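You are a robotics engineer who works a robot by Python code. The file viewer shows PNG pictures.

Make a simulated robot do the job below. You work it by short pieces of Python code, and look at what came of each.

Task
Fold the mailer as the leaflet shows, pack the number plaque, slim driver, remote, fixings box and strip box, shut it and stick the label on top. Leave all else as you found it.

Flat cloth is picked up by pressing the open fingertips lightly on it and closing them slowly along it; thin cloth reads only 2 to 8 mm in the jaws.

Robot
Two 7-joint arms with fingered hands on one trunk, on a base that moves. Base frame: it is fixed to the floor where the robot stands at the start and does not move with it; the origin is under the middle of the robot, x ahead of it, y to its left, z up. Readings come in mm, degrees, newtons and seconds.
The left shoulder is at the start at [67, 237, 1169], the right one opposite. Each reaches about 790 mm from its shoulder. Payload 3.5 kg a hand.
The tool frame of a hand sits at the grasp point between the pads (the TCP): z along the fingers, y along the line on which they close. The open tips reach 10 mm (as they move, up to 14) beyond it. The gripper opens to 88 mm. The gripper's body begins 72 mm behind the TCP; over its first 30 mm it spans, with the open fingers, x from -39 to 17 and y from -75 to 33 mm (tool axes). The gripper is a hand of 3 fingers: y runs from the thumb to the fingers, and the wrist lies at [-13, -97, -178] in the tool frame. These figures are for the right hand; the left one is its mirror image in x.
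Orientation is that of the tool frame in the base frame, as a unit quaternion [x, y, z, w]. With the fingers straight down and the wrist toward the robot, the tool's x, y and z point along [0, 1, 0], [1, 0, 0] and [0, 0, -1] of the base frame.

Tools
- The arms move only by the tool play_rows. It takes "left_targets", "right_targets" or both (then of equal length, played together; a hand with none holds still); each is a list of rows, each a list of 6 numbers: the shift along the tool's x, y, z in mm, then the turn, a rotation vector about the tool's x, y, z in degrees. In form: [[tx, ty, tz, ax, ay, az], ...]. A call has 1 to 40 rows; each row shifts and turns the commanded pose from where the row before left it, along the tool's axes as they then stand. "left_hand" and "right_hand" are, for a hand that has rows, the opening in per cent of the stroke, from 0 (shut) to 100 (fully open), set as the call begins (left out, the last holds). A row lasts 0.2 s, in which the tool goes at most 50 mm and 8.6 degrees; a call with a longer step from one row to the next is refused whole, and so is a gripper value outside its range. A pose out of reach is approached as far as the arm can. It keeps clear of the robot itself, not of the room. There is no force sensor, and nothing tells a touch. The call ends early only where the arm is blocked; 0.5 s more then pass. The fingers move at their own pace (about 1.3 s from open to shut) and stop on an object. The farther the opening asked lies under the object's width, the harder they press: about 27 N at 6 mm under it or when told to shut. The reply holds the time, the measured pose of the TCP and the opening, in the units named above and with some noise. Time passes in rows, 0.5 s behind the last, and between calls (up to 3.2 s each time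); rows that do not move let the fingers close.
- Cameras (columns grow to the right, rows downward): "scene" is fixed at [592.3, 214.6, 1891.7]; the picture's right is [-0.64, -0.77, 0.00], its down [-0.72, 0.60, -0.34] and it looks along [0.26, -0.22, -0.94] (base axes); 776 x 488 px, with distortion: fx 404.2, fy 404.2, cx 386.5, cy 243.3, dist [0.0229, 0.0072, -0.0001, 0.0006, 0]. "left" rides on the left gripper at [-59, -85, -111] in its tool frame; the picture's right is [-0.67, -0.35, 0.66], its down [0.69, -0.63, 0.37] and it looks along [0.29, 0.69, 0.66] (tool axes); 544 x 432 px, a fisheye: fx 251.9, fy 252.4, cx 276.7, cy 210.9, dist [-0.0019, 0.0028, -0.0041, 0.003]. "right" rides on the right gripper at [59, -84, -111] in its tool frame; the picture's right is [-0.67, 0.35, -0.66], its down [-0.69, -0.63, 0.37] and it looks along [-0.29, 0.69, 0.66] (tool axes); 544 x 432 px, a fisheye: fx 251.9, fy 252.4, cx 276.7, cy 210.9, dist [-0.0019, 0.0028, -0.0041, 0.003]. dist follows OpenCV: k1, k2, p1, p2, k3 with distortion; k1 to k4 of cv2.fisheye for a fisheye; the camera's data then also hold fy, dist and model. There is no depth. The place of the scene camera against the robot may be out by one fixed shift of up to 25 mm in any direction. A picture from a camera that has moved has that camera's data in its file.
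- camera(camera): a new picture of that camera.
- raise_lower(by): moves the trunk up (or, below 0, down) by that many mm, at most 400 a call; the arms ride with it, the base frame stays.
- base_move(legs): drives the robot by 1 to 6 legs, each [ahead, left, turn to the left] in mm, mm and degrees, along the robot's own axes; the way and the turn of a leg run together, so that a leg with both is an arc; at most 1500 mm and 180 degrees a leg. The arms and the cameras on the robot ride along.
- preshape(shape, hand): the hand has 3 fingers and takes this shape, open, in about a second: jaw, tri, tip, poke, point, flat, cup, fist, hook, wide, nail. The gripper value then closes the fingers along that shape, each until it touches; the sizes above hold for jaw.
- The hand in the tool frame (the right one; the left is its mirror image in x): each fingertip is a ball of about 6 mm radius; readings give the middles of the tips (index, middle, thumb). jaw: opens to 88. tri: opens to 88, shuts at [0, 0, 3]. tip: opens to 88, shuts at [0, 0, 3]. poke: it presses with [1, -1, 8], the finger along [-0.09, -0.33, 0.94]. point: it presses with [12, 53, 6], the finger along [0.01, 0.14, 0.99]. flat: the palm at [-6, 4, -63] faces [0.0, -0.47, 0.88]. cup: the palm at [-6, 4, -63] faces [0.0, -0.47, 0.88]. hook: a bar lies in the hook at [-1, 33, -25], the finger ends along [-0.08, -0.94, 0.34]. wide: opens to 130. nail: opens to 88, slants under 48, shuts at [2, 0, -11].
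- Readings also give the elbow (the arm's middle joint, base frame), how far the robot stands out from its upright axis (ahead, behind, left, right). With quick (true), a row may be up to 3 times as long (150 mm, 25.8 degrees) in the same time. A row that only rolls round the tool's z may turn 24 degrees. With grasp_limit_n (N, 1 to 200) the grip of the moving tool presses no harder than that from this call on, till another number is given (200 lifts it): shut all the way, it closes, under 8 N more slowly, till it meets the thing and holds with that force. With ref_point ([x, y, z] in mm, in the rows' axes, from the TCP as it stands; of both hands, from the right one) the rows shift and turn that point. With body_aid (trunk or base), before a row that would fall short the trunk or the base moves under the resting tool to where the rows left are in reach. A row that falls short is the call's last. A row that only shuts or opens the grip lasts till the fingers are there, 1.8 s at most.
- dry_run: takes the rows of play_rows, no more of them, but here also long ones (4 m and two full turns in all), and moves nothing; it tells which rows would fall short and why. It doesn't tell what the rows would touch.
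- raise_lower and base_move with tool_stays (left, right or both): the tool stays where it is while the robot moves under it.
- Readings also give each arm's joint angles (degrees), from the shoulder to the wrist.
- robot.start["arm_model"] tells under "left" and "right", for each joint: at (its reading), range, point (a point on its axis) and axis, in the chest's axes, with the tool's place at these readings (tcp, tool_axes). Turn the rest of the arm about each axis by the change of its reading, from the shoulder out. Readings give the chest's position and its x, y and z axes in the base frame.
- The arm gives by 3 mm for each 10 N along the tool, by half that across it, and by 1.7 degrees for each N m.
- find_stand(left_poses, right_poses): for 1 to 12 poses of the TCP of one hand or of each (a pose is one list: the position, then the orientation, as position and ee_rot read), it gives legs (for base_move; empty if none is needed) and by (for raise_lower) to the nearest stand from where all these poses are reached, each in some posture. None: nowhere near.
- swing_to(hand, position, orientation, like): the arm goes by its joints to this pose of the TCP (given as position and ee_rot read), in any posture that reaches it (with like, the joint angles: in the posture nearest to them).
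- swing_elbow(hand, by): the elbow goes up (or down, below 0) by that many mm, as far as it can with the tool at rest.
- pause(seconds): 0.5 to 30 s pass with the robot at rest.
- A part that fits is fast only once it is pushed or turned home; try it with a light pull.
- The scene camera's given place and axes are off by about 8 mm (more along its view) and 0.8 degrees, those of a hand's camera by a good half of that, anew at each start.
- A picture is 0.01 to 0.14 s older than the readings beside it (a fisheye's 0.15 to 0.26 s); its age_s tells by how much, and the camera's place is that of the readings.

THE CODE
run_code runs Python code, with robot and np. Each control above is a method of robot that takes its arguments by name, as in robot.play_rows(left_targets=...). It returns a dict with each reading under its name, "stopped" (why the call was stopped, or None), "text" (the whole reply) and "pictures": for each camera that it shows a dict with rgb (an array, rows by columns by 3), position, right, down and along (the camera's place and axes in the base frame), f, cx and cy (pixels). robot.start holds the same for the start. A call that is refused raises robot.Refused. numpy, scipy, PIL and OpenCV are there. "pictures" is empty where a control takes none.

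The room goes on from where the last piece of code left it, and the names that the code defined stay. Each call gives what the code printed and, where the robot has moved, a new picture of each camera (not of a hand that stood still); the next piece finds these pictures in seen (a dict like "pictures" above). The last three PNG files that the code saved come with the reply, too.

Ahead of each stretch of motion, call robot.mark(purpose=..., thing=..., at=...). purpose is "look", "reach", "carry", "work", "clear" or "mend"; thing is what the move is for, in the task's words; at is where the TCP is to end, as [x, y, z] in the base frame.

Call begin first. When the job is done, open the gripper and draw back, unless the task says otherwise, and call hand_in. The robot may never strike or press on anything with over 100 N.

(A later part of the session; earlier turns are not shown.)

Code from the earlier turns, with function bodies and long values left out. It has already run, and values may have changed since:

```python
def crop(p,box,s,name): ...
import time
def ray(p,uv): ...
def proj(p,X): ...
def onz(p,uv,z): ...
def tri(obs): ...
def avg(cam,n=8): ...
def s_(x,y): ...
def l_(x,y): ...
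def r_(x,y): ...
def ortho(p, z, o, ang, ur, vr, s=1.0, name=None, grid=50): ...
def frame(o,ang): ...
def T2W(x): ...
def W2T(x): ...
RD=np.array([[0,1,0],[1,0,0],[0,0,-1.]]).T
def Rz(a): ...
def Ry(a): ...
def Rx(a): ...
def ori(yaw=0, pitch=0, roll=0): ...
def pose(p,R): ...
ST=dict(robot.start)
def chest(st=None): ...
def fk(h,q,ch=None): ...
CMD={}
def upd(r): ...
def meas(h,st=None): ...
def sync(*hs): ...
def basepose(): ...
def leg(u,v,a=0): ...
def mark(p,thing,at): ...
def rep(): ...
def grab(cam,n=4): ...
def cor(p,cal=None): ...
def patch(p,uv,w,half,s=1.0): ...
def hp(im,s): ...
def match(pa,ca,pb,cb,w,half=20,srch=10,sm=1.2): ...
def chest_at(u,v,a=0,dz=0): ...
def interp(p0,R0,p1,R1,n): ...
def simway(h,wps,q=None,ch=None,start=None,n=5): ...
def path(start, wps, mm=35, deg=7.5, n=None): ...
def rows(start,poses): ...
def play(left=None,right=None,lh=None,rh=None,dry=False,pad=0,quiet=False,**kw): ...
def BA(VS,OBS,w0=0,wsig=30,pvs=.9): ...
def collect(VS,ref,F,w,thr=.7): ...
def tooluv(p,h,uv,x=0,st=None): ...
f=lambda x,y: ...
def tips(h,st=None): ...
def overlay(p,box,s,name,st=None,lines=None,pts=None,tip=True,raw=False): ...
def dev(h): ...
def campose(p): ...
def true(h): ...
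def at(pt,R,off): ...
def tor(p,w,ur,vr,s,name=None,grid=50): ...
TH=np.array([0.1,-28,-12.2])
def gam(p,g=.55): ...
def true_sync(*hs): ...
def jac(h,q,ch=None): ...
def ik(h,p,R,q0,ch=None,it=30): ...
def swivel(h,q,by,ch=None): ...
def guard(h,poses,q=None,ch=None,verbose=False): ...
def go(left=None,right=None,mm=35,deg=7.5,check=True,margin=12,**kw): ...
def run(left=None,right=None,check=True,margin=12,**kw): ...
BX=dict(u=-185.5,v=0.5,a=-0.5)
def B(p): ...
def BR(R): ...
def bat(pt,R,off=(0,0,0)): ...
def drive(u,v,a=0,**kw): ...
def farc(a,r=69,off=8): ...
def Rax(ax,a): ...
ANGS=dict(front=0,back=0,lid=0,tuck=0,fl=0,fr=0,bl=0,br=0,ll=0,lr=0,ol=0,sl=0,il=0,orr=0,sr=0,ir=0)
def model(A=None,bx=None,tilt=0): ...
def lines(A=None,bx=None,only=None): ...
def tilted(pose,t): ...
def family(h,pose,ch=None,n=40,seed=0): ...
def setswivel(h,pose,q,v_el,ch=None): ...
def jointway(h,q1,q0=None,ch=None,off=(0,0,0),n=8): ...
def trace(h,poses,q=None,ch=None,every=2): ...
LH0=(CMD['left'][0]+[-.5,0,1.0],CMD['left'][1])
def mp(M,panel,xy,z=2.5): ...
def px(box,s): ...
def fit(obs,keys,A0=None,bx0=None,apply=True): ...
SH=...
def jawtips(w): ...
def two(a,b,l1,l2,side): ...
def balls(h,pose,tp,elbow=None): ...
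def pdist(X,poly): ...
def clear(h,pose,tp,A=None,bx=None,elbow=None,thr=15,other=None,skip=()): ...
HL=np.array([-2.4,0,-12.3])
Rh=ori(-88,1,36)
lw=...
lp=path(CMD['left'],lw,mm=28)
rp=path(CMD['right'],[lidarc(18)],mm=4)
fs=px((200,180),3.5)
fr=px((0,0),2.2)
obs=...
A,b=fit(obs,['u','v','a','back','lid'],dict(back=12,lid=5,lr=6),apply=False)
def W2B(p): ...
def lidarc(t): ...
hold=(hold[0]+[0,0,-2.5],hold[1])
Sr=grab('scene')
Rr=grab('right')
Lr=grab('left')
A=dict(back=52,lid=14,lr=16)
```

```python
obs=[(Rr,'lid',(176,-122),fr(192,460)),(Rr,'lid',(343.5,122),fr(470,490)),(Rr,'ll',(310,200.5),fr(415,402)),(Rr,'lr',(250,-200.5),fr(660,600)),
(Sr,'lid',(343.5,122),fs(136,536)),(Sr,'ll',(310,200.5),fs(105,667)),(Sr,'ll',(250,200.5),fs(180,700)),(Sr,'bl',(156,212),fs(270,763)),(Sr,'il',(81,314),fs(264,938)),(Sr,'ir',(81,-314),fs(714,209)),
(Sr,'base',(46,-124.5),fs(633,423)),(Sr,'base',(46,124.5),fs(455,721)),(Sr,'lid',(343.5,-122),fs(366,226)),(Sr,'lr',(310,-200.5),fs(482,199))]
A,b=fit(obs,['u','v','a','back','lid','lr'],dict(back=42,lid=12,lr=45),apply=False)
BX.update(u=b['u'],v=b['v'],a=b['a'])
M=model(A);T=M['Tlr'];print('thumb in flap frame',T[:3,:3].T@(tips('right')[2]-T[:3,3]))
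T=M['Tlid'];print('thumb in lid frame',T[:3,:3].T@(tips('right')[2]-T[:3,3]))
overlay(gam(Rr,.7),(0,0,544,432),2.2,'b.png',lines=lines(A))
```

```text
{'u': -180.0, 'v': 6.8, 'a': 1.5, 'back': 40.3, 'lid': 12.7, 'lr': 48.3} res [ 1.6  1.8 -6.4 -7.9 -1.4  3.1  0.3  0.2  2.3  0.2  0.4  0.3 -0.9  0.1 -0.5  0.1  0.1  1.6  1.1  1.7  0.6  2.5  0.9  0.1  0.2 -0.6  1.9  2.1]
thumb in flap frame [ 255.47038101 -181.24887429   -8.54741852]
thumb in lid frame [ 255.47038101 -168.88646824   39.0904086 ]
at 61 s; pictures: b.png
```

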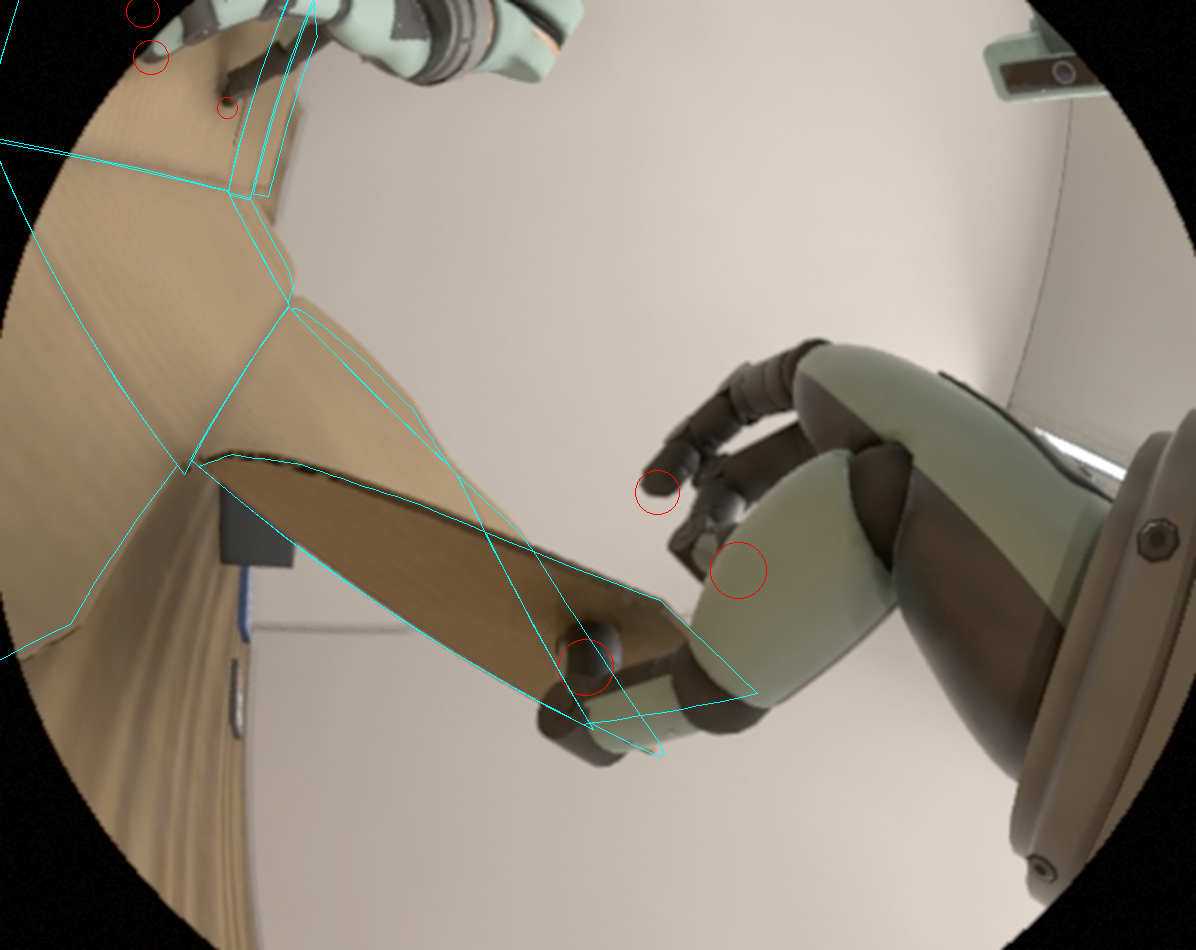

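```python
def lidarc2(t,v=-159,r_=166):
    th=np.interp(t,[60,120,150],[55,110,132])
    return bat(np.array([86.5,0,1.5])+Rax((0,-1,0),t)@np.array([r_,v,-8]),Rax((0,-1,0),th)@ori(np.interp(t,[60,100],[74,88]),np.interp(t,[60,75],[52,58])),TH)
print(W2B(tips('right')[2]),W2B(lidarc2(60)[0]+lidarc2(60)[1]@TH))
rp=path(CMD['right'],[lidarc2(60,-157)],mm=8,deg=4)+[lidarc2(t,v) for t,v in((64,-157),(70,-158),(76,-159),(82,-159),(88,-159),(94,-159),(100,-159),(106,-159),(111,-159),(116,-159),(119,-159))]
hold=(hold[0]+[0,0,-2],hold[1])
r=run(left=[hold],right=rp)
Sr=grab('scene');Rr=grab('right');Lr=grab('left')
A=dict(back=105,lid=13,lr=30)
overlay(Sr,(220,180,500,488),3.5,'a.png',lines=lines(A));overlay(gam(Rr,.7),(0,0,544,432),2.2,'b.png',lines=lines(A))
```

```text
[ 172.25868673 -168.88646824  145.7552898 ] [ 176.42820323 -159.          141.26021703]
left clear {'block': 704, 'wall': 67, 'table': 169, 'lim': 39} e 0.001 end q [ 22.  20. -36. 104.  44. -61. -37.] elbow [-430.  298.  101.] wrist [-226.   99.  139.]
right clear {'block': 80, 'wall': 670, 'table': 125, 'lim': 13} e 0.000 end q [  15.   10.    8.  100.  146. -123. -138.] elbow [-468. -311.   86.] wrist [-188. -330.  147.]
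dry 13 rows ok
t 64.2 stopped None base [-585.3  -20.9   -0.4] chest z 1161.8
left [-127.7    4.6   -3.7]  err [-0.6  0.8  7.3] rot [-0.5 -0.2 -0.3] w 129.3 wide elbow [-432.  302.  103.] q [ 22.  20. -36. 106.  45. -62. -36.]
    tips [[-3.6, 71.5, -13.0], [10.2, 71.2, -11.5], [0.4, -70.5, -12.6]] -> [[-135.3, -67.0, 6.5], [-123.3, -66.0, 13.5], [-137.9, 75.0, 4.9]]
right [-179.6 -127.2  146.1]  err [ 0.5 -0.1  0.3] rot [ 0.   0.1 -0.2] w 44.2 nail elbow [-468. -324.   86.] q [  14.   13.    6.  100.  145. -119. -141.]
    tips [[1.1, 27.4, -11.8], [-7.2, -3.4, -40.8], [0.5, -29.3, -11.4]] -> [[-207.3, -123.2, 135.6], [-198.5, -164.2, 145.6], [-160.9, -151.9, 150.9]]
at 64 s; pictures: scene, right, a.png, b.png
```

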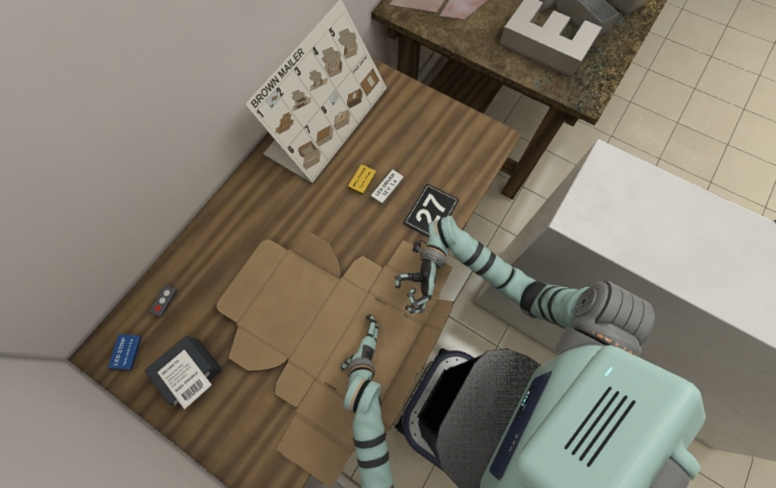

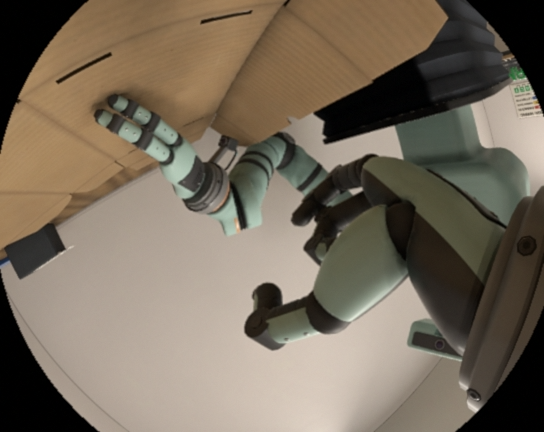

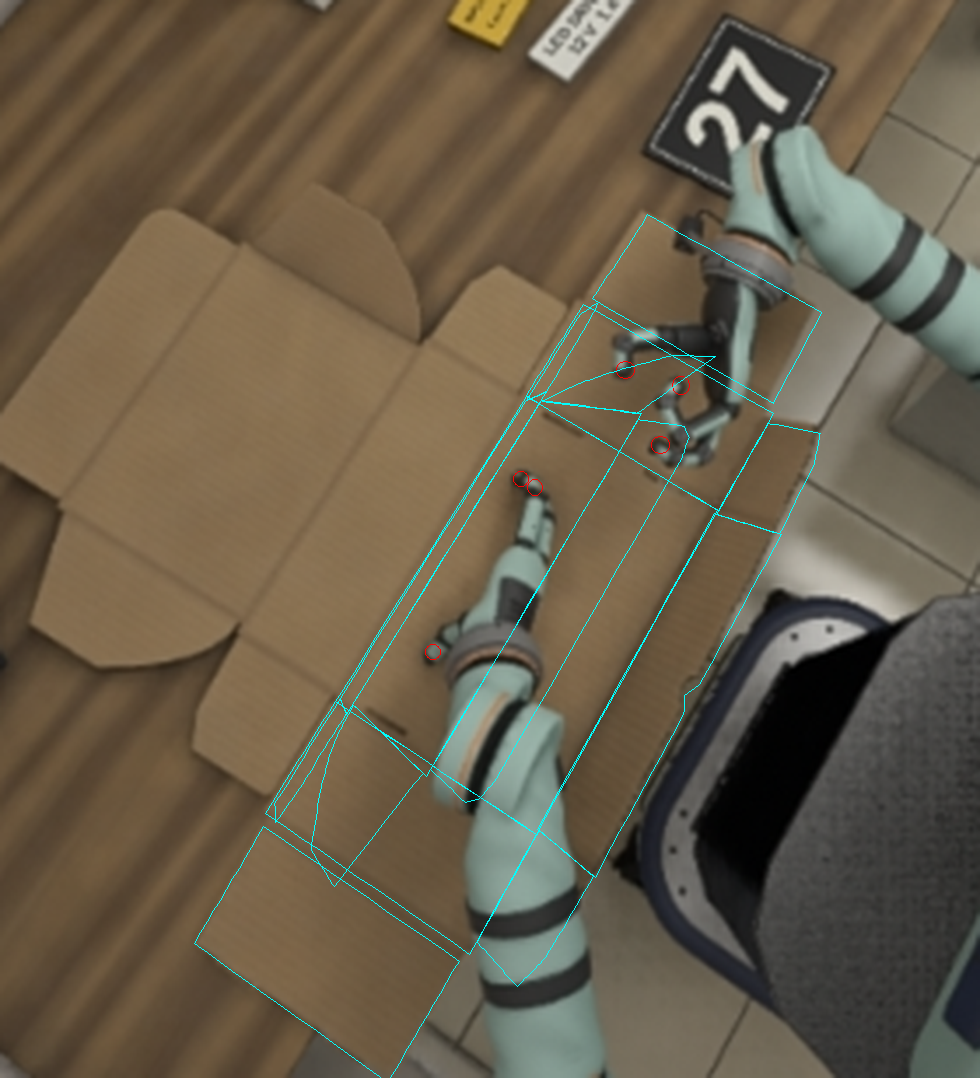

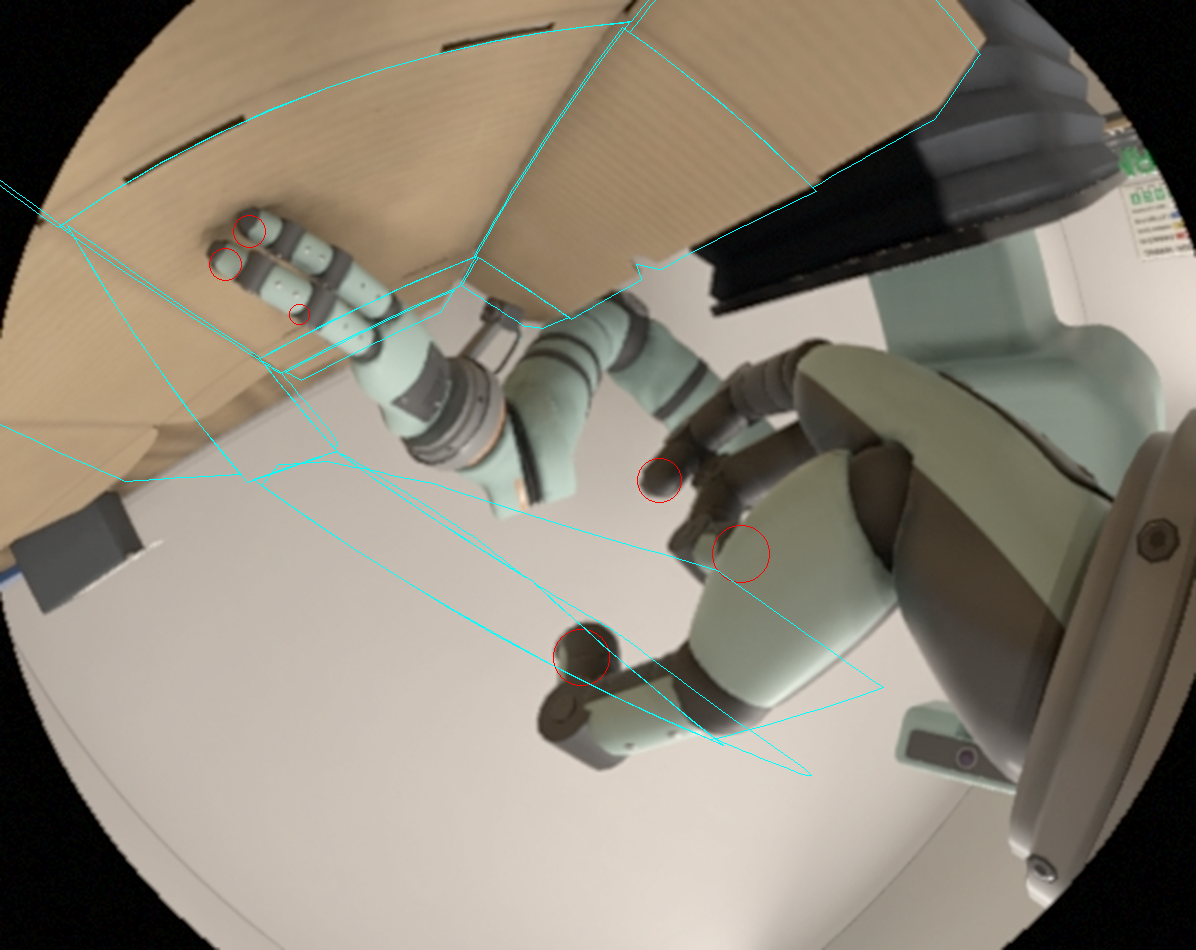

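```python
fs=px((220,180),3.5)
Sr=grab('scene')
overlay(Sr,(200,200,420,440),5,'a.png',tip=False)
obs=[(Sr,'lid',(343.5,122),fs(57,502)),(Sr,'ll',(310,200.5),fs(31,623)),(Sr,'ll',(250,200.5),fs(101,667)),(Sr,'bl',(156,212),fs(193,747)),(Sr,'il',(81,314),fs(194,940)),(Sr,'ir',(81,-314),fs(643,211)),(Sr,'br',(156,-212),fs(500,265)),
(Sr,'base',(46,-124.5),fs(563,423)),(Sr,'base',(46,124.5),fs(386,721)),(Sr,'lid',(343.5,-122),fs(244,242)),(Sr,'lr',(310,-200.5),fs(316,184)),(Sr,'lr',(250,-200.5),fs(375,219)),(Sr,'lid',(175,122),fs(238,627)),(Sr,'lid',(175,-122),fs(421,341)),
(Rr,'ll',(250,200.5),fr(157,428)),(Rr,'fr',(-156,-212),fr(985,41)),(Rr,'base',(46,-124.5),fr(185,148)),(Rr,'base',(-46,-124.5),fr(498,37))]
A,b=fit(obs,['u','v','a','back','lid','lr','front'],dict(back=12,lid=0,lr=35))
M=model();print(M['lid'].round(),M['lr'].round(),M['tuck'].round())
overlay(Sr,(200,200,420,440),5,'b.png',lines=lines())
```

```text
{'u': -177.8, 'v': 4.2, 'a': 2.2, 'back': 4.0, 'lid': -1.2, 'lr': 38.6, 'front': 53.9} res [  0.9   1.1   0.1  -0.3  -0.9  -0.6   0.5   0.3   1.    0.7  -0.   -0.3   0.3   0.3  -0.2   1.1   0.9  -0.8   0.4   0.3  -0.8  -0.4   0.7   0.2   1.9  -1.3
   0.2   1.8 -13.8  21.6   0.8   0.   -0.1   7.6   0.1   6. ]
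[[   1. -111.    9.]
 [ 170. -105.   17.]
 [ 160.  139.   17.]
 [  -8.  133.    9.]
 [   1. -111.    9.]] [[   3. -110.    8.]
 [   6. -124.   20.]
 [  16. -137.   31.]
 [  34. -150.   42.]
 [  76. -169.   61.]
 [ 136. -167.   64.]
 [ 163. -104.   16.]
 [   3. -110.    8.]] [[ 169. -100.   17.]
 [ 231.  -98.   20.]
 [ 244.  -91.   20.]
 [ 249.  -78.   21.]
 [ 241.  118.   21.]
 [ 235.  131.   20.]
 [ 222.  137.   20.]
 [ 161.  135.   17.]
 [ 169. -100.   17.]]
at 64 s; pictures: a.png, b.png
```

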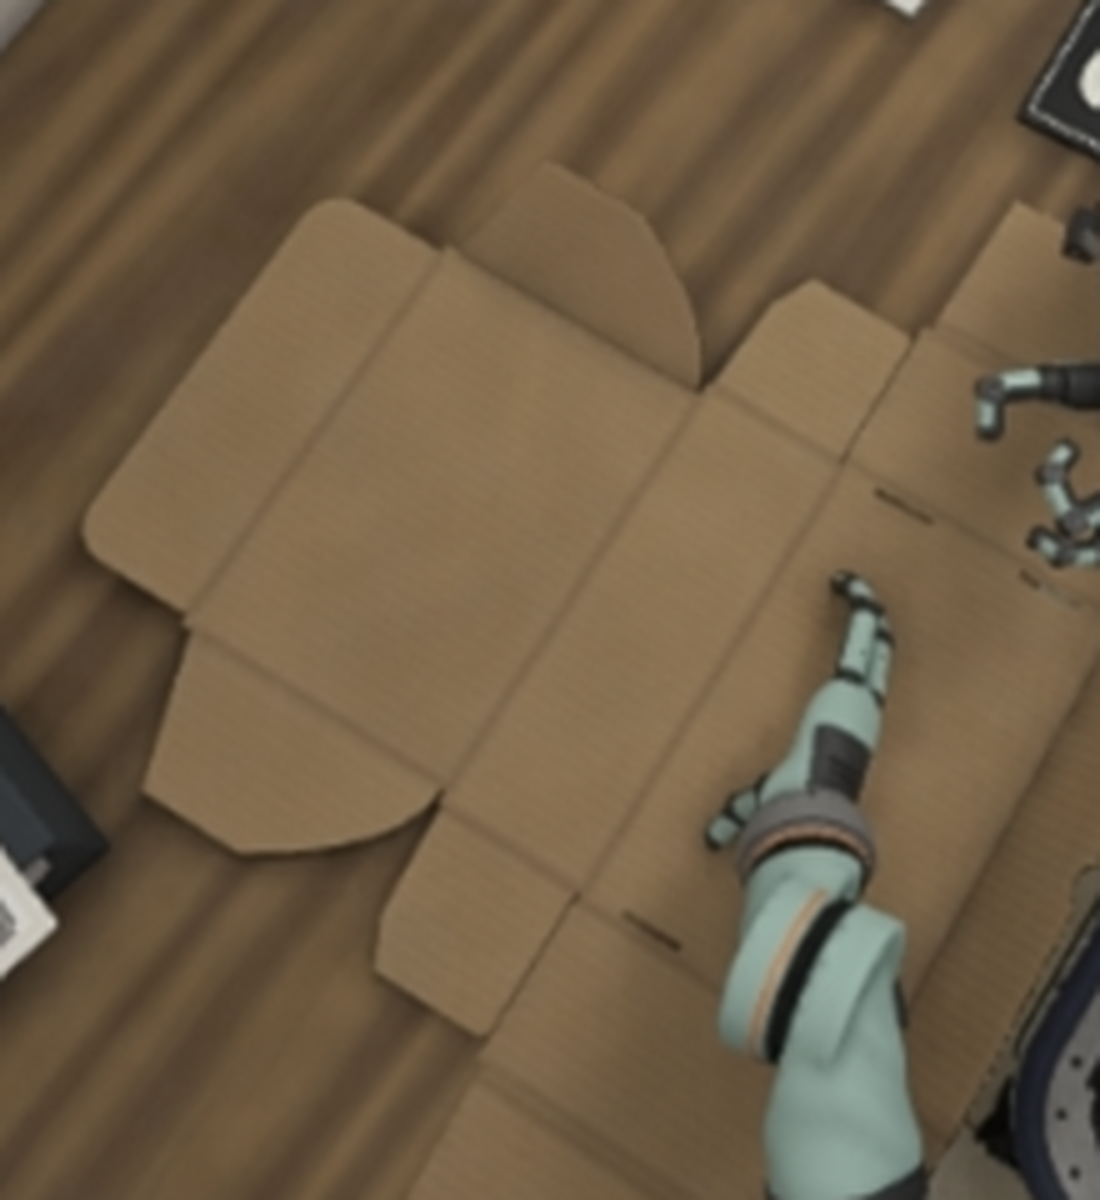

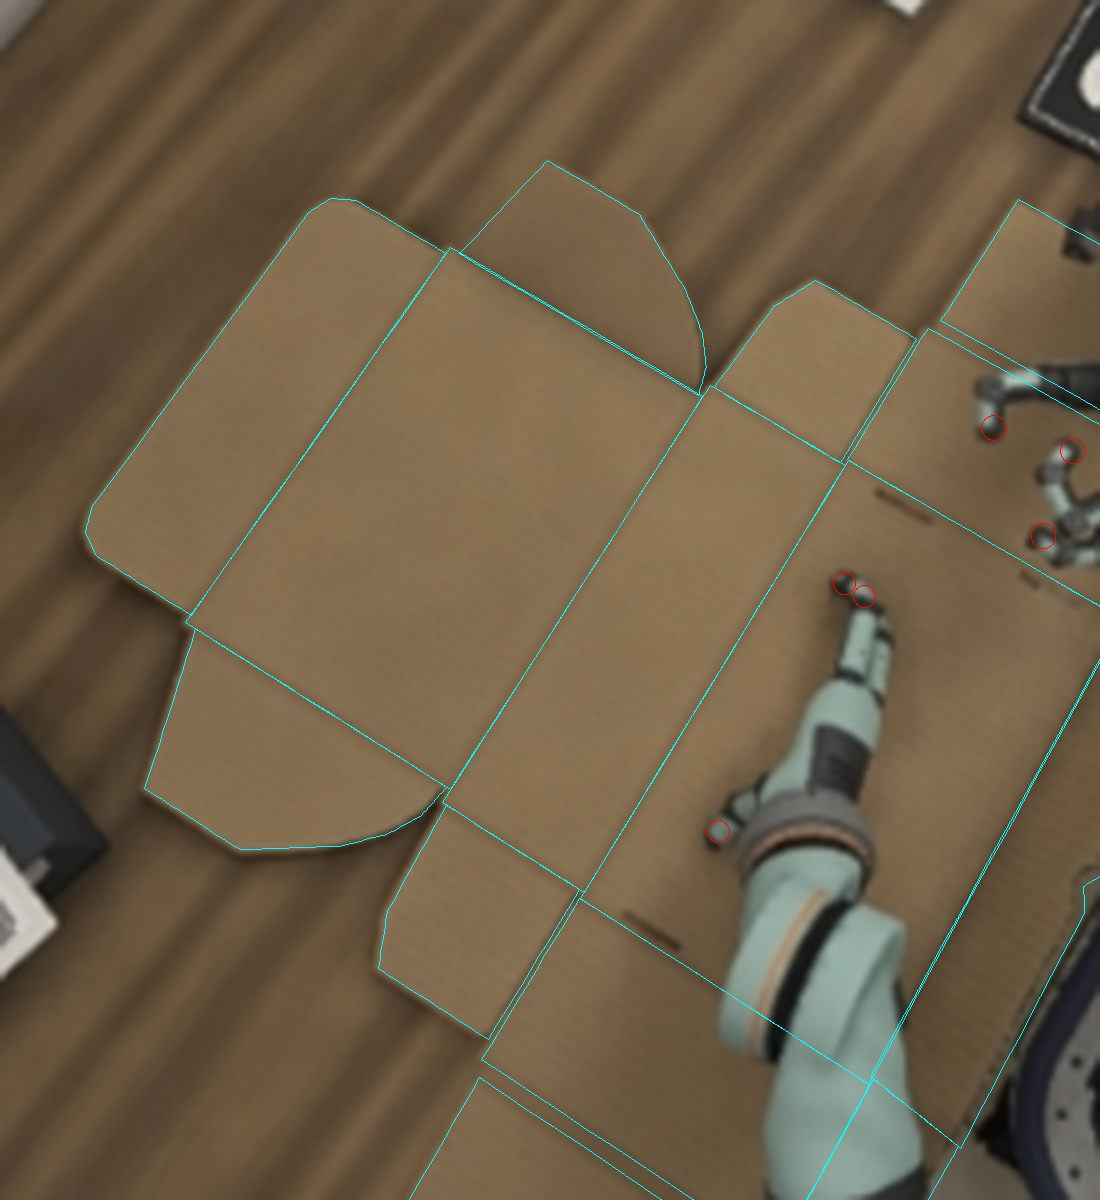

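```python
ANGS['front']=56
SH['tip']=([0,6,3],[-7.2,-3.4,-40.8],[0,-7,3])
def tiptips(w): return ([0,6+w/2,3],[-7.2,-3.4,-40.8],[0,-7-w/2,3])
def flappose(beta,bend,phi,psi,phih=None,d=51,ub=253,back=0,s=-1):
    T=model(dict(back=beta,lid=bend))['Tlid'];f=np.radians(phi);g=np.radians(phi if phih is None else phih);p_=np.radians(psi)
    y=np.array([0,-s*np.sin(g),np.cos(g)]);z=np.array([np.sin(p_),-s*np.cos(g)*np.cos(p_),-np.sin(g)*np.cos(p_)])
    R=T[:3,:3]@np.stack([np.cross(y,z),y,z],1);pt=T[:3,:3]@np.array([ub,s*(122+d*np.cos(f)),1.5+d*np.sin(f)])+T[:3,3]
    return at(pt,R,[0,0,3+back])
def farc2(b): 
    return flappose(b,np.interp(b,[4,40],[-1,13]),np.interp(b,[4,30],[42,53]),np.interp(b,[4,25,118],[38,36,-18]),np.interp(b,[4,60,118],[55,55,48]))
G=farc2(4);pre=flappose(4,-1,42,38,55,back=48)
way=[lidarc2(t,v) for t,v in((105,-175),(85,-195),(62,-205),(42,-205))]+[pre,(*G,14)]
P_=path(CMD['right'],way);q=trace('right',P_,every=3);guard('right',P_)
for p_ in P_[-8:]: print(clear('right',p_,tiptips(42),thr=12))
Rh2=ori(-88,1,49);hold2=at(hold[0]+hold[1]@HL,BR(ori(-88,1,0)).round(9) if False else Rax(hold[1][:,1],13)@hold[1],HL)
print('roll check',np.degrees(np.arccos(-hold2[1][2,2])))
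q2,_,el2,_=ik('left',*hold2,ST['left_joint angles']);print(q2.round(),el2.round())
for b_ in(110,118,122): print(b_,clear('left',hold2,'wide',dict(back=b_,lid=13),elbow=el2,skip=('base','table')))
q=trace('right',[farc2(b) for b in range(4,123,6)],q,every=3)
for b_ in(30,60,90,118): print(b_,clear('right',farc2(b_),tiptips(2),dict(back=b_,lid=13,lr=53),thr=14,other=balls('left',hold2,'wide',el2)))
```

```text
0 [-157. -137.  155.] q [  19.   17.    5.   95.  148. -117. -135.] el [-444. -338.   99.] wr [-163. -339.  158.] e 0.000
   3 [ -89. -159.  171.] q [  31.   22.    3.   76.  157. -115. -122.] el [-381. -355.  135.] wr [ -95. -362.  164.] e 0.000
   6 [ -25. -167.  162.] q [  39.   22.    2.   59.  156. -107. -115.] el [-344. -347.  158.] wr [ -57. -367.  145.] e 0.000
   9 [  37. -167.  117.] q [  61.   21.    2.   12.  157. -115. -125.] el [-260. -308.  246.] wr [ -15. -363.  108.] e 0.004
   12 [  44. -169.   90.] q [  44.   28.  -18.   50.  149.  -72. -116.] el [-324. -361.  184.] wr [ -42. -349.  126.] e 0.000
   15 [  60. -160.   64.] q [  47.   28.  -24.   49.  143.  -61. -112.] el [-315. -355.  190.] wr [ -36. -328.  124.] e 0.000
   17 [  77. -148.   48.] q [  53.   23.  -22.   33.  145.  -66. -118.] el [-290. -320.  204.] wr [ -19. -315.  108.] e 0.000
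right clear {'block': 53, 'wall': 673, 'table': 135, 'lim': 6} e 0.004 end q [  53.   23.  -22.   33.  145.  -66. -118.] elbow [-290. -320.  204.] wrist [ -19. -315.  108.]
{}
{}
{}
{}
{}
{}
{}
{}
roll check 49.00758532884075
[ 16.  18. -38. 106.  28. -48. -44.] [-462.  296.   90.]
110 {'cam/front': -8, 'wrist/front': 12, 'forearm/front': -6, 'cam/fl': 15, 'forearm/fl': -10}
118 {'cam/front': -8, 'wrist/front': 12, 'forearm/front': -6, 'wrist/lid': 4, 'flange/lid': 15, 'cam/fl': 15, 'forearm/fl': -10, 'wrist/ll': 9}
122 {'cam/front': -8, 'wrist/front': 12, 'forearm/front': -6, 'wrist/lid': -9, 'flange/lid': 3, 'forearm/lid': 5, 'cam/fl': 15, 'forearm/fl': -10, 'wrist/ll': -3, 'flange/ll': 13, 'forearm/ll': 11}
   0 [  77. -148.   48.] q [  53.   23.  -22.   33.  145.  -66. -118.] el [-290. -320.  204.] wr [ -19. -315.  108.] e 0.000
   3 [  45. -144.  107.] q [  39.   25.  -15.   61.  144.  -60. -133.] el [-347. -353.  158.] wr [ -65. -314.  122.] e 0.000
   6 [  -6. -144.  145.] q [  30.   26.  -11.   77.  144.  -64. -144.] el [-388. -369.  137.] wr [-104. -321.  137.] e 0.000
   9 [ -54. -146.  164.] q [  23.   29.  -10.   90.  142.  -66. -147.] el [-422. -389.  129.] wr [-142. -328.  155.] e 0.000
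   12 [-106. -148.  166.] q [  16.   31.   -9.  100.  140.  -69. -152.] el [-460. -403.  123.] wr [-183. -335.  160.] e 0.000
   15 [-156. -150.  152.] q [   8.   31.   -6.  108.  136.  -73. -160.] el [-505. -407.  115.] wr [-229. -339.  154.] e 0.000
   18 [-199. -151.  123.] q [  -2.   22.   -1.  114.  128.  -82. -167.] el [-559. -371.   96.] wr [-276. -339.  134.] e 0.000
   19 [-211. -152.  111.] q [  -5.   16.    3.  115.  125.  -89. -168.] el [-577. -340.   87.] wr [-292. -337.  123.] e 0.000
30 {'index/lr': -5, 'middle/lr': 3, 'thumb/lr': 4}
60 {'index/lr': -2, 'middle/lr': 7, 'thumb/lr': 1}
90 {'index/lr': -2, 'middle/lr': 6, 'thumb/lr': 1}
118 {'index/lr': -2, 'middle/lr': 2, 'thumb/lr': 1}
at 64 s; pictures: none, as the robot has not moved
```

```python
def holdpose(u,v,yaw,roll): return bat([u,v,-2.5],Rz(yaw)@Rx(roll)@Ry(-1)@RD,HL)
res=[]
t0=time.time()
for yaw in(-100,-88,-75,-62):
  for u in(22,32,42,52):
    for roll in(36,42,48):
      for v in(0,):
        hp_=holdpose(u,v,yaw,roll);q2,_,el2,_=ik('left',*hp_,ST['left_joint angles'])
        if u+70*abs(np.cos(np.radians(yaw)))>72: continue
        c=clear('left',(hp_[0]+[0,0,7],hp_[1]),'wide',dict(back=120,lid=13),elbow=el2,skip=('base','table'),thr=30);res.append((min(c.values()),yaw,u,roll,{k:x for k,x in c.items() if x<10}))
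for x in sorted(res,key=lambda x:-x[0])[:8]: print(x)
print('now',clear('left',meas('left'),'wide',dict(back=110,lid=13),elbow=W2T(ST['left_elbow']),skip=('base','table'),thr=30))
def farc2(b): 
    return flappose(b,np.interp(b,[4,40],[-1,13]),np.interp(b,[4,30],[42,53]),np.interp(b,[4,20,118],[38,35,-38]),np.interp(b,[4,60,118],[55,55,52]))
def mid(p,R): return bat(p,R,[0,0,3])
way=[mid([95,-200,150],Rax((0,-1,0),62)@ori(72,48)),mid([190,-205,115],Rax((0,-1,0),25)@ori(58,35)),pre,(*G,14)]
P_=path(CMD['right'],way);q=trace('right',P_,every=3);guard('right',P_)
print([clear('right',p_,tiptips(42),thr=12) for p_ in P_[-8:]])
q=trace('right',[farc2(b) for b in range(4,123,6)],q,every=3)
```

```text
(-8, -62, 22, 42, {'cam/front': -8, 'wrist/front': 5, 'forearm/front': 6, 'middle/back': 6})
(-9, -75, 22, 48, {'cam/front': -9, 'wrist/front': -5, 'forearm/front': -3, 'forearm/fl': 5})
(-9, -62, 22, 48, {'cam/front': -7, 'wrist/front': -9, 'flange/front': 5, 'forearm/front': 0, 'middle/back': 6})
(-9, -62, 32, 48, {'cam/front': -9, 'wrist/front': -6, 'forearm/front': -2, 'middle/back': -3})
(-10, -88, 42, 48, {'cam/front': -2, 'forearm/front': 1, 'wrist/lid': -10, 'flange/lid': 2, 'forearm/lid': 4, 'forearm/fl': -3, 'wrist/ll': -4})
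(-10, -75, 52, 48, {'cam/front': -10, 'forearm/front': -8, 'index/back': 6, 'middle/back': -8, 'wrist/lid': -4, 'flange/lid': 3, 'forearm/fl': -6})
(-11, -88, 32, 48, {'cam/front': -11, 'forearm/front': -2, 'wrist/lid': -3, 'flange/lid': 9, 'forearm/fl': -2, 'wrist/ll': 3})
(-12, -100, 22, 48, {'cam/front': 1, 'wrist/lid': -12, 'flange/lid': 4, 'forearm/lid': 2, 'cam/fl': 1, 'forearm/fl': 4, 'wrist/ll': -12, 'flange/ll': 4, 'forearm/ll': 2})
now {'cam/front': 19, 'forearm/front': 25, 'palm/back': 30, 'middle/back': 20, 'wrist/lid': -10, 'palm/lid': 28, 'flange/lid': 3, 'forearm/lid': 4, 'wrist/tuck': 20, 'cam/fl': 29, 'forearm/fl': 10, 'wrist/ll': -5, 'flange/ll': 11, 'forearm/ll': 9}
   0 [-166. -137.  146.] q [  16.   14.    7.   96.  147. -117. -137.] el [-462. -328.   92.] wr [-179. -339.  142.] e 0.000
   3 [-122. -165.  148.] q [  20.   17.    8.   87.  150. -109. -126.] el [-441. -341.  102.] wr [-156. -364.  132.] e 0.000
   6 [ -79. -193.  150.] q [  24.   20.    8.   80.  150.  -99. -113.] el [-420. -353.  114.] wr [-135. -387.  129.] e 0.000
   9 [ -34. -195.  135.] q [  26.   21.    6.   79.  137.  -81. -101.] el [-408. -357.  121.] wr [-122. -377.  139.] e 0.000
   12 [  11. -195.  119.] q [ 31.  25.  -0.  76. 123. -65. -83.] el [-383. -365.  138.] wr [ -96. -362.  159.] e 0.000
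   15 [  51. -167.   73.] q [  42.   20.   -2.   54.  121.  -72. -100.] el [-331. -331.  163.] wr [ -45. -335.  133.] e 0.000
   18 [  77. -148.   48.] q [  52.   16.    1.   33.  123.  -73. -112.] el [-293. -300.  194.] wr [ -19. -315.  108.] e 0.000
right clear {'block': 44, 'wall': 664, 'table': 131, 'lim': 13} e 0.000 end q [  52.   16.    1.   33.  123.  -73. -112.] elbow [-293. -300.  194.] wrist [ -19. -315.  108.]
[{}, {}, {}, {}, {}, {}, {}, {}]
   0 [  77. -148.   48.] q [  52.   16.    1.   33.  123.  -73. -112.] el [-293. -300.  194.] wr [ -19. -315.  108.] e 0.000
   3 [  45. -144.  107.] q [  39.   15.    3.   61.  125.  -74. -120.] el [-347. -312.  144.] wr [ -60. -316.  129.] e 0.000
   6 [  -6. -144.  146.] q [  31.   17.    3.   78.  127.  -80. -123.] el [-382. -328.  125.] wr [ -96. -325.  158.] e 0.000
   9 [ -54. -146.  164.] q [  25.   20.    2.   92.  126.  -82. -121.] el [-413. -350.  115.] wr [-135. -330.  186.] e 0.000
   12 [-106. -148.  166.] q [  17.   22.    1.  106.  122.  -84. -122.] el [-453. -366.  107.] wr [-184. -332.  201.] e 0.000
   15 [-156. -149.  153.] q [   8.   22.    2.  117.  116.  -84. -127.] el [-504. -370.   97.] wr [-240. -328.  201.] e 0.000
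   18 [-199. -151.  124.] q [  -3.   18.    2.  126.  106.  -84. -136.] el [-568. -349.   89.] wr [-299. -318.  183.] e 0.000
   19 [-212. -151.  112.] q [  -7.   15.    1.  128.  102.  -84. -141.] el [-591. -336.   88.] wr [-318. -313.  173.] e 0.000
at 64 s; pictures: none, as the robot has not moved
```

```python
mark('mend','mailer lid (pinch the side flap)',G[0])
r=robot.preshape(shape='tip',hand='right');upd(r);print(ST['right_fingertips'])
r=go(right=way,rh=46,mm=34,deg=8)
Rr=grab('right');Lr=grab('left');overlay(gam(Rr,.7),(60,0,444,400),3,'b.png',lines=lines(only=['lr','lid','back','br']))
```

```text
[[0.3, 50.3, 2.3], [-7.2, -3.4, -40.8], [0.1, -49.4, 1.5]]
right clear {'block': 44, 'wall': 664, 'table': 131, 'lim': 13} e 0.000 end q [  52.   16.    1.   33.  123.  -73. -112.] elbow [-293. -300.  193.] wrist [ -19. -315.  108.]
dry 18 rows ok
t 69.2 stopped None base [-585.3  -20.9   -0.4] chest z 1163.0
left [-128.4    4.9   -4.7]  err [-1.3  1.1  6.3] rot [-0.5 -0.1 -0.1] w 129.2 wide elbow [-432.  302.  105.] q [ 21.  20. -36. 106.  45. -62. -36.]
    tips [[-4.8, 69.7, -13.2], [10.2, 71.2, -11.5], [-0.2, -70.3, -13.3]] -> [[-136.8, -65.1, 5.0], [-123.7, -65.8, 12.5], [-139.7, 75.0, 4.0]]
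right [  77.2 -148.8   48.7]  err [ 0.1 -1.3  1. ] rot [ 0.  -0.1 -0.1] w 38.7 tip elbow [-295. -300.  185.] q [  50.   16.    2.   36.  122.  -74. -111.]
    tips [[-0.1, 26.5, 2.9], [-7.0, -2.2, -39.0], [0.4, -26.9, 3.3]] -> [[77.5, -125.8, 62.2], [58.0, -171.4, 75.1], [80.6, -169.1, 31.1]]
at 69 s; pictures: scene, right, b.png
```

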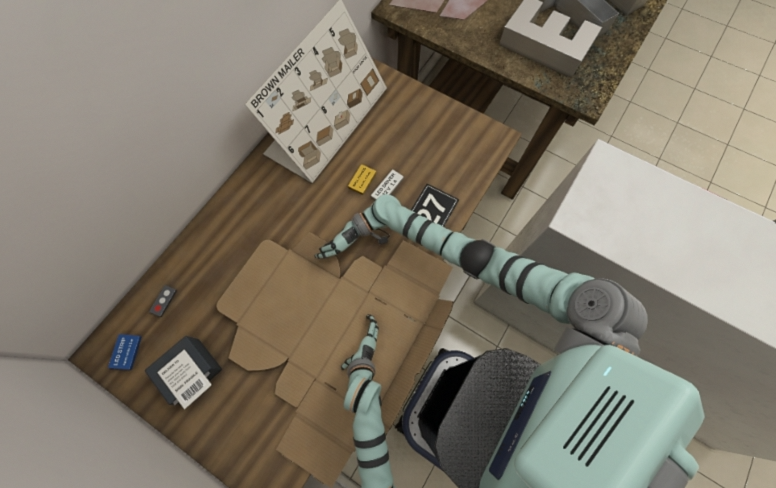

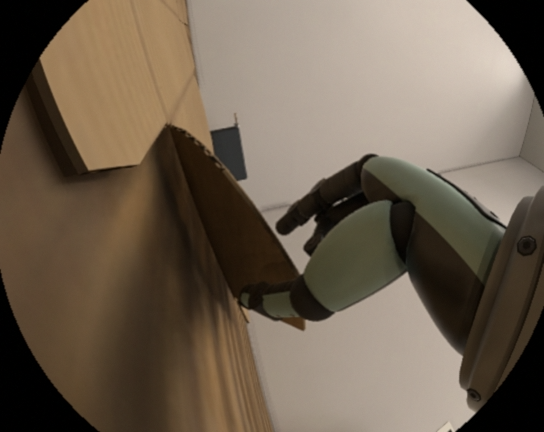

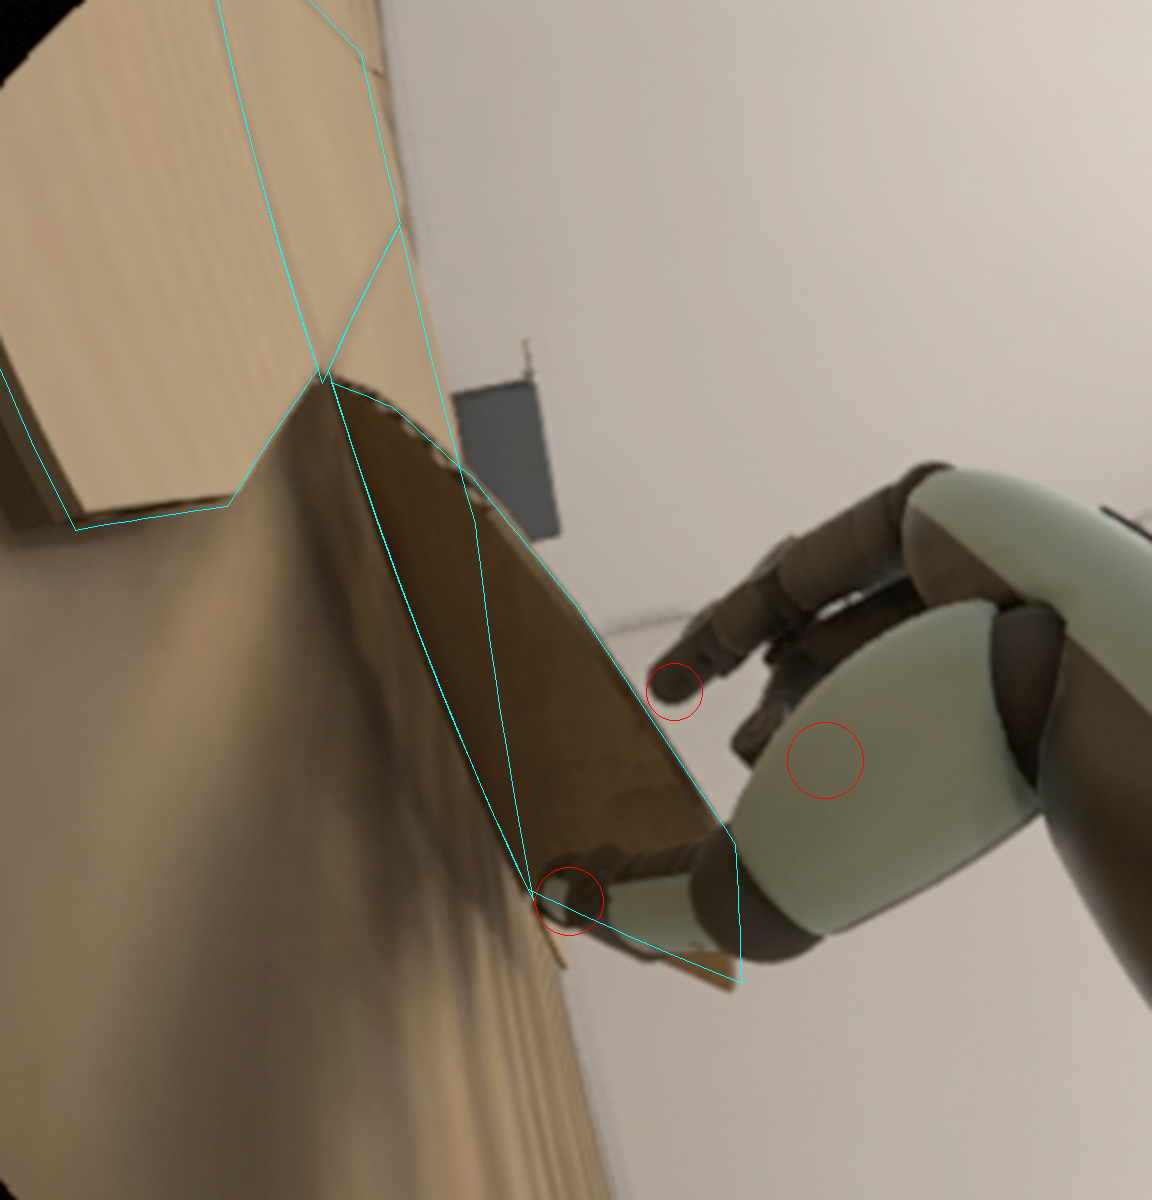

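```python
mark('work','mailer back wall',farc2(90)[0])
r=play(right=[flappose(4.3,-1,44,38,55)],rh=0,pad=4,quiet=True);print(ST['right_gripper_width'],ST['right_fingertips'])
def farc2(b): 
    return flappose(b,np.interp(b,[4,40,62,90,125],[-1,13,16,25,25]),np.interp(b,[4,30],[44,53]),np.interp(b,[4,20,118],[38,35,-38]),np.interp(b,[4,60,118],[55,55,52]))
r=run(right=[farc2(b) for b in(7,11,16,21,26,31,36,41,46,50)])
Sr=grab('scene');Rr=grab('right')
A=dict(back=50,lid=14,lr=53)
overlay(Sr,(200,180,500,488),3.5,'a.png',lines=lines(A));overlay(gam(Rr,.7),(0,0,544,432),2.2,'b.png',lines=lines(A))
```

```text
8.6 [[0.8, 7.2, 4.1], [-7.0, -2.2, -39.0], [0.1, -14.4, 1.7]]
right clear {'block': 73, 'wall': 666, 'table': 126, 'lim': 37} e 0.000 end q [  27.   17.    4.   86.  126.  -83. -122.] elbow [-401. -334.  117.] wrist [-119. -329.  172.]
dry 10 rows ok
t 73.2 stopped None base [-585.3  -20.9   -0.4] chest z 1163.0
left [-128.5    5.    -4.6]  err [-1.3  1.2  6.4] rot [-0.5 -0.1 -0.2] w 129.2 wide elbow [-432.  301.  100.] q [ 21.  20. -36. 106.  45. -62. -36.]
    tips [[-5.6, 69.6, -12.1], [10.2, 71.2, -11.5], [-0.2, -70.3, -13.3]] -> [[-137.0, -64.9, 3.7], [-123.9, -65.7, 12.6], [-139.6, 75.1, 4.2]]
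right [ -32.7 -144.9  158.6]  err [ 1.5 -0.   0.8] rot [-0.  -0.3 -0.1] w 1.8 tip elbow [-402. -333.  115.] q [  27.   17.    4.   88.  125.  -83. -122.]
    tips [[2.6, -0.1, 1.9], [-7.0, -2.1, -49.0], [1.0, -8.9, 0.9]] -> [[-31.8, -143.5, 155.8], [-68.7, -176.2, 171.9], [-27.4, -151.3, 155.3]]
at 73 s; pictures: scene, right, a.png, b.png
```

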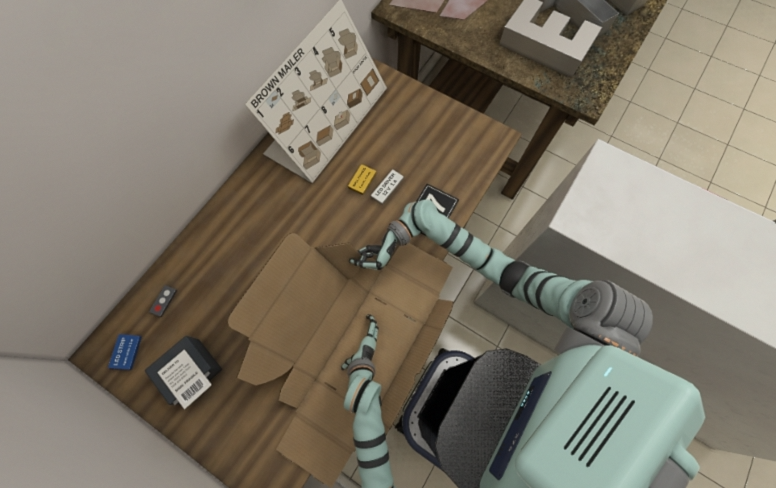

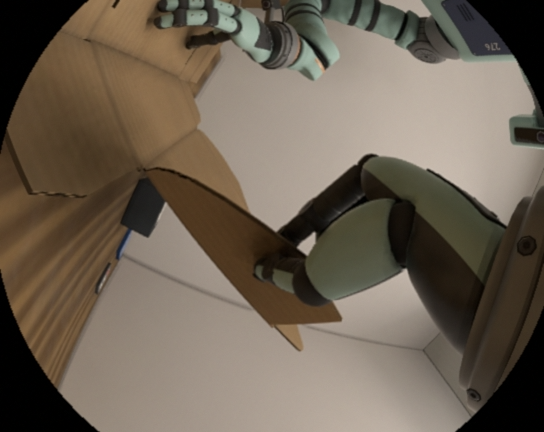

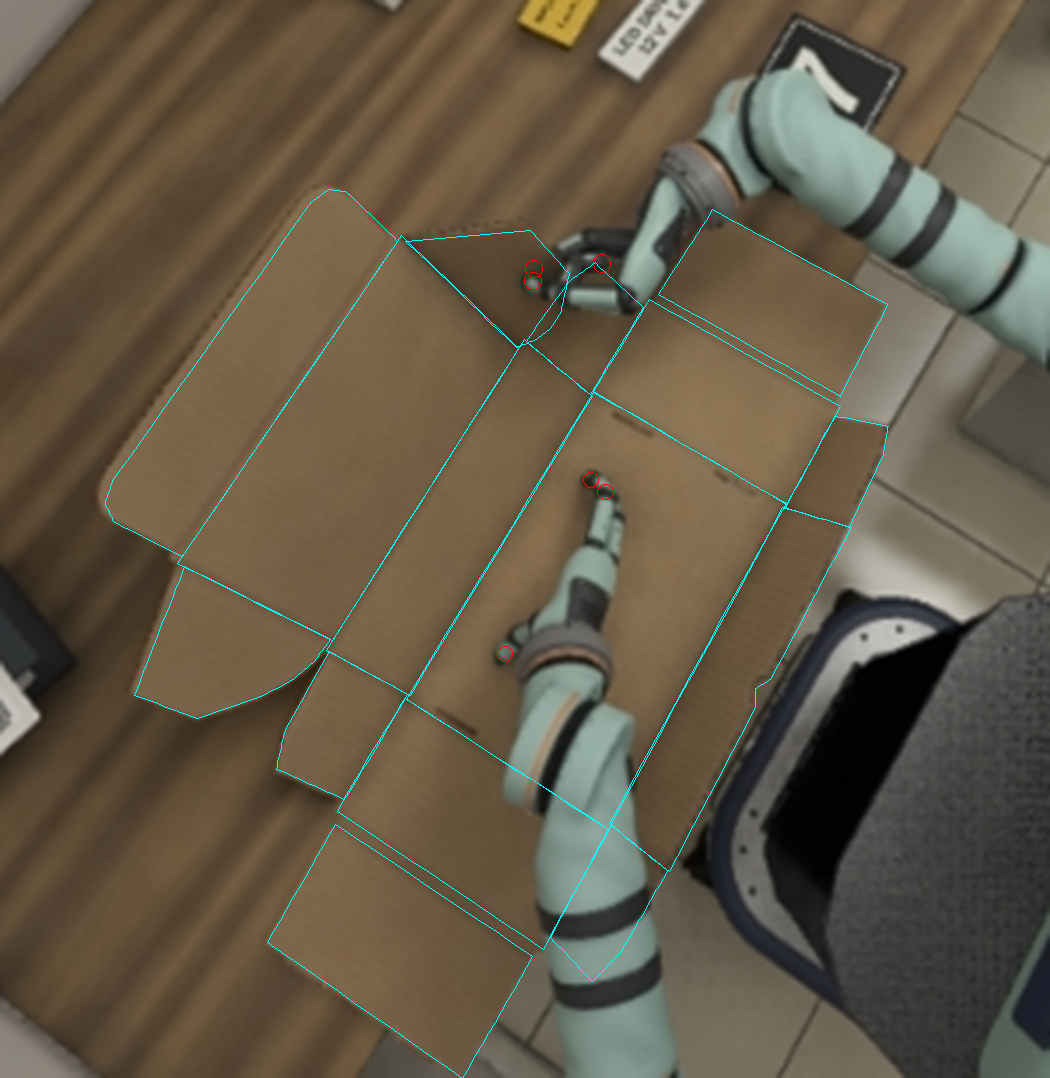

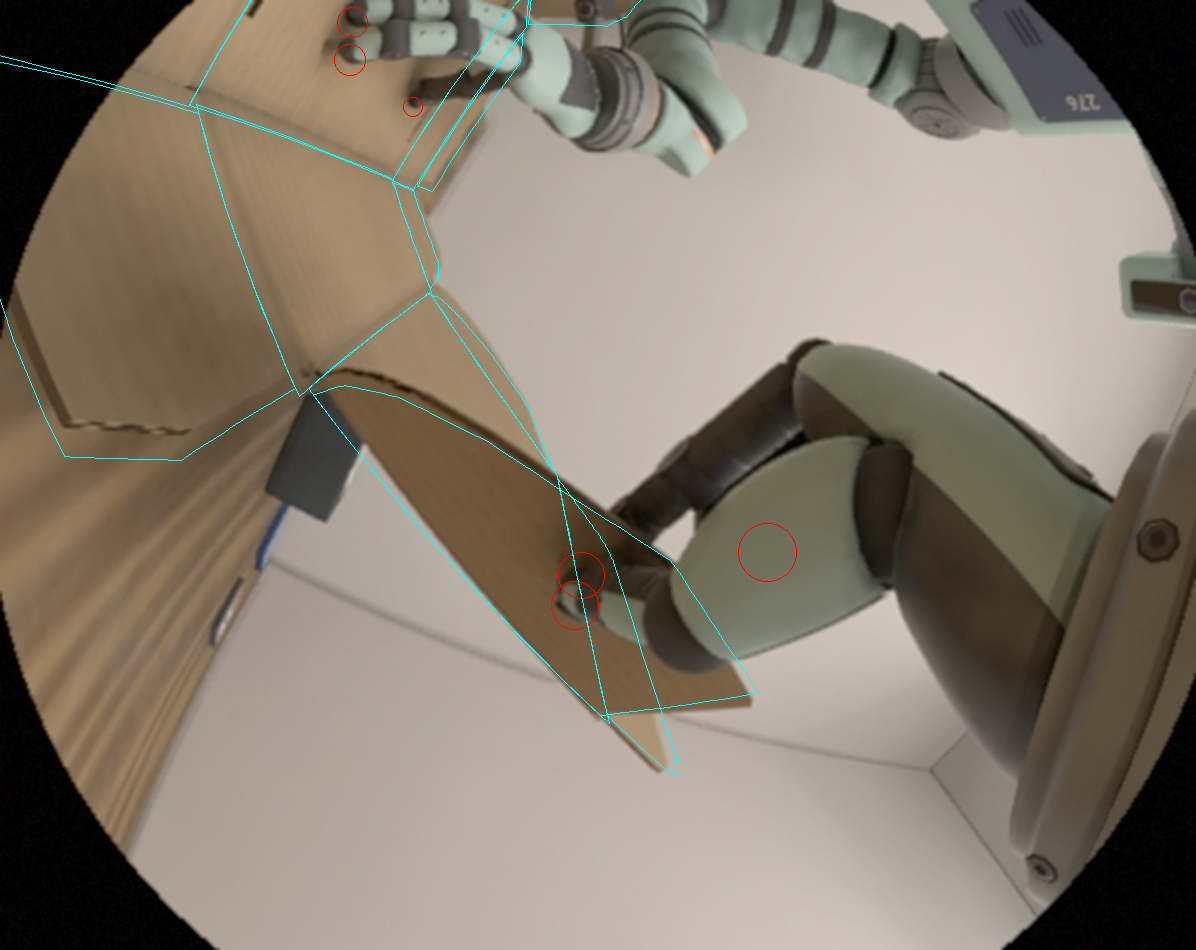

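```python
r=run(right=[farc2(b) for b in(54,59,64,69,74,79,84,89,93,96)])
Sr=grab('scene');Rr=grab('right');Lr=grab('left')
A=dict(back=96,lid=25,lr=53)
overlay(Sr,(240,180,500,488),4,'a.png',lines=lines(A));overlay(gam(Rr,.7),(0,0,544,432),2.2,'b.png',lines=lines(A))
```

```text
right clear {'block': 62, 'wall': 689, 'table': 157, 'lim': 26} e 0.001 end q [   2.   13.    6.  117.  116.  -90. -145.] elbow [-541. -325.   82.] wrist [-266. -328.  165.]
dry 10 rows ok
t 75.7 stopped None base [-585.3  -20.9   -0.4] chest z 1163.5
left [-127.3    4.5   -4. ]  err [-0.1  0.7  7. ] rot [-0.5 -0.3 -0. ] w 129.2 wide elbow [-432.  301.  100.] q [ 21.  20. -36. 106.  45. -62. -36.]
    tips [[-5.6, 69.6, -12.1], [10.2, 71.2, -11.5], [-0.2, -70.3, -13.3]] -> [[-135.7, -65.4, 4.2], [-122.5, -66.2, 13.1], [-138.6, 74.6, 4.8]]
right [-173.3 -149.7  137.4]  err [-0.9  0.4  2.3] rot [ 0.3 -0.2  0. ] w 1.2 tip elbow [-539. -329.   82.] q [   1.   13.    5.  118.  116.  -88. -145.]
    tips [[2.6, -0.1, 1.9], [-7.0, -2.1, -49.0], [-0.9, -9.0, 0.8]] -> [[-171.1, -149.2, 135.1], [-213.3, -178.8, 141.1], [-168.0, -156.1, 141.1]]
at 76 s; pictures: scene, right, a.png, b.png
```

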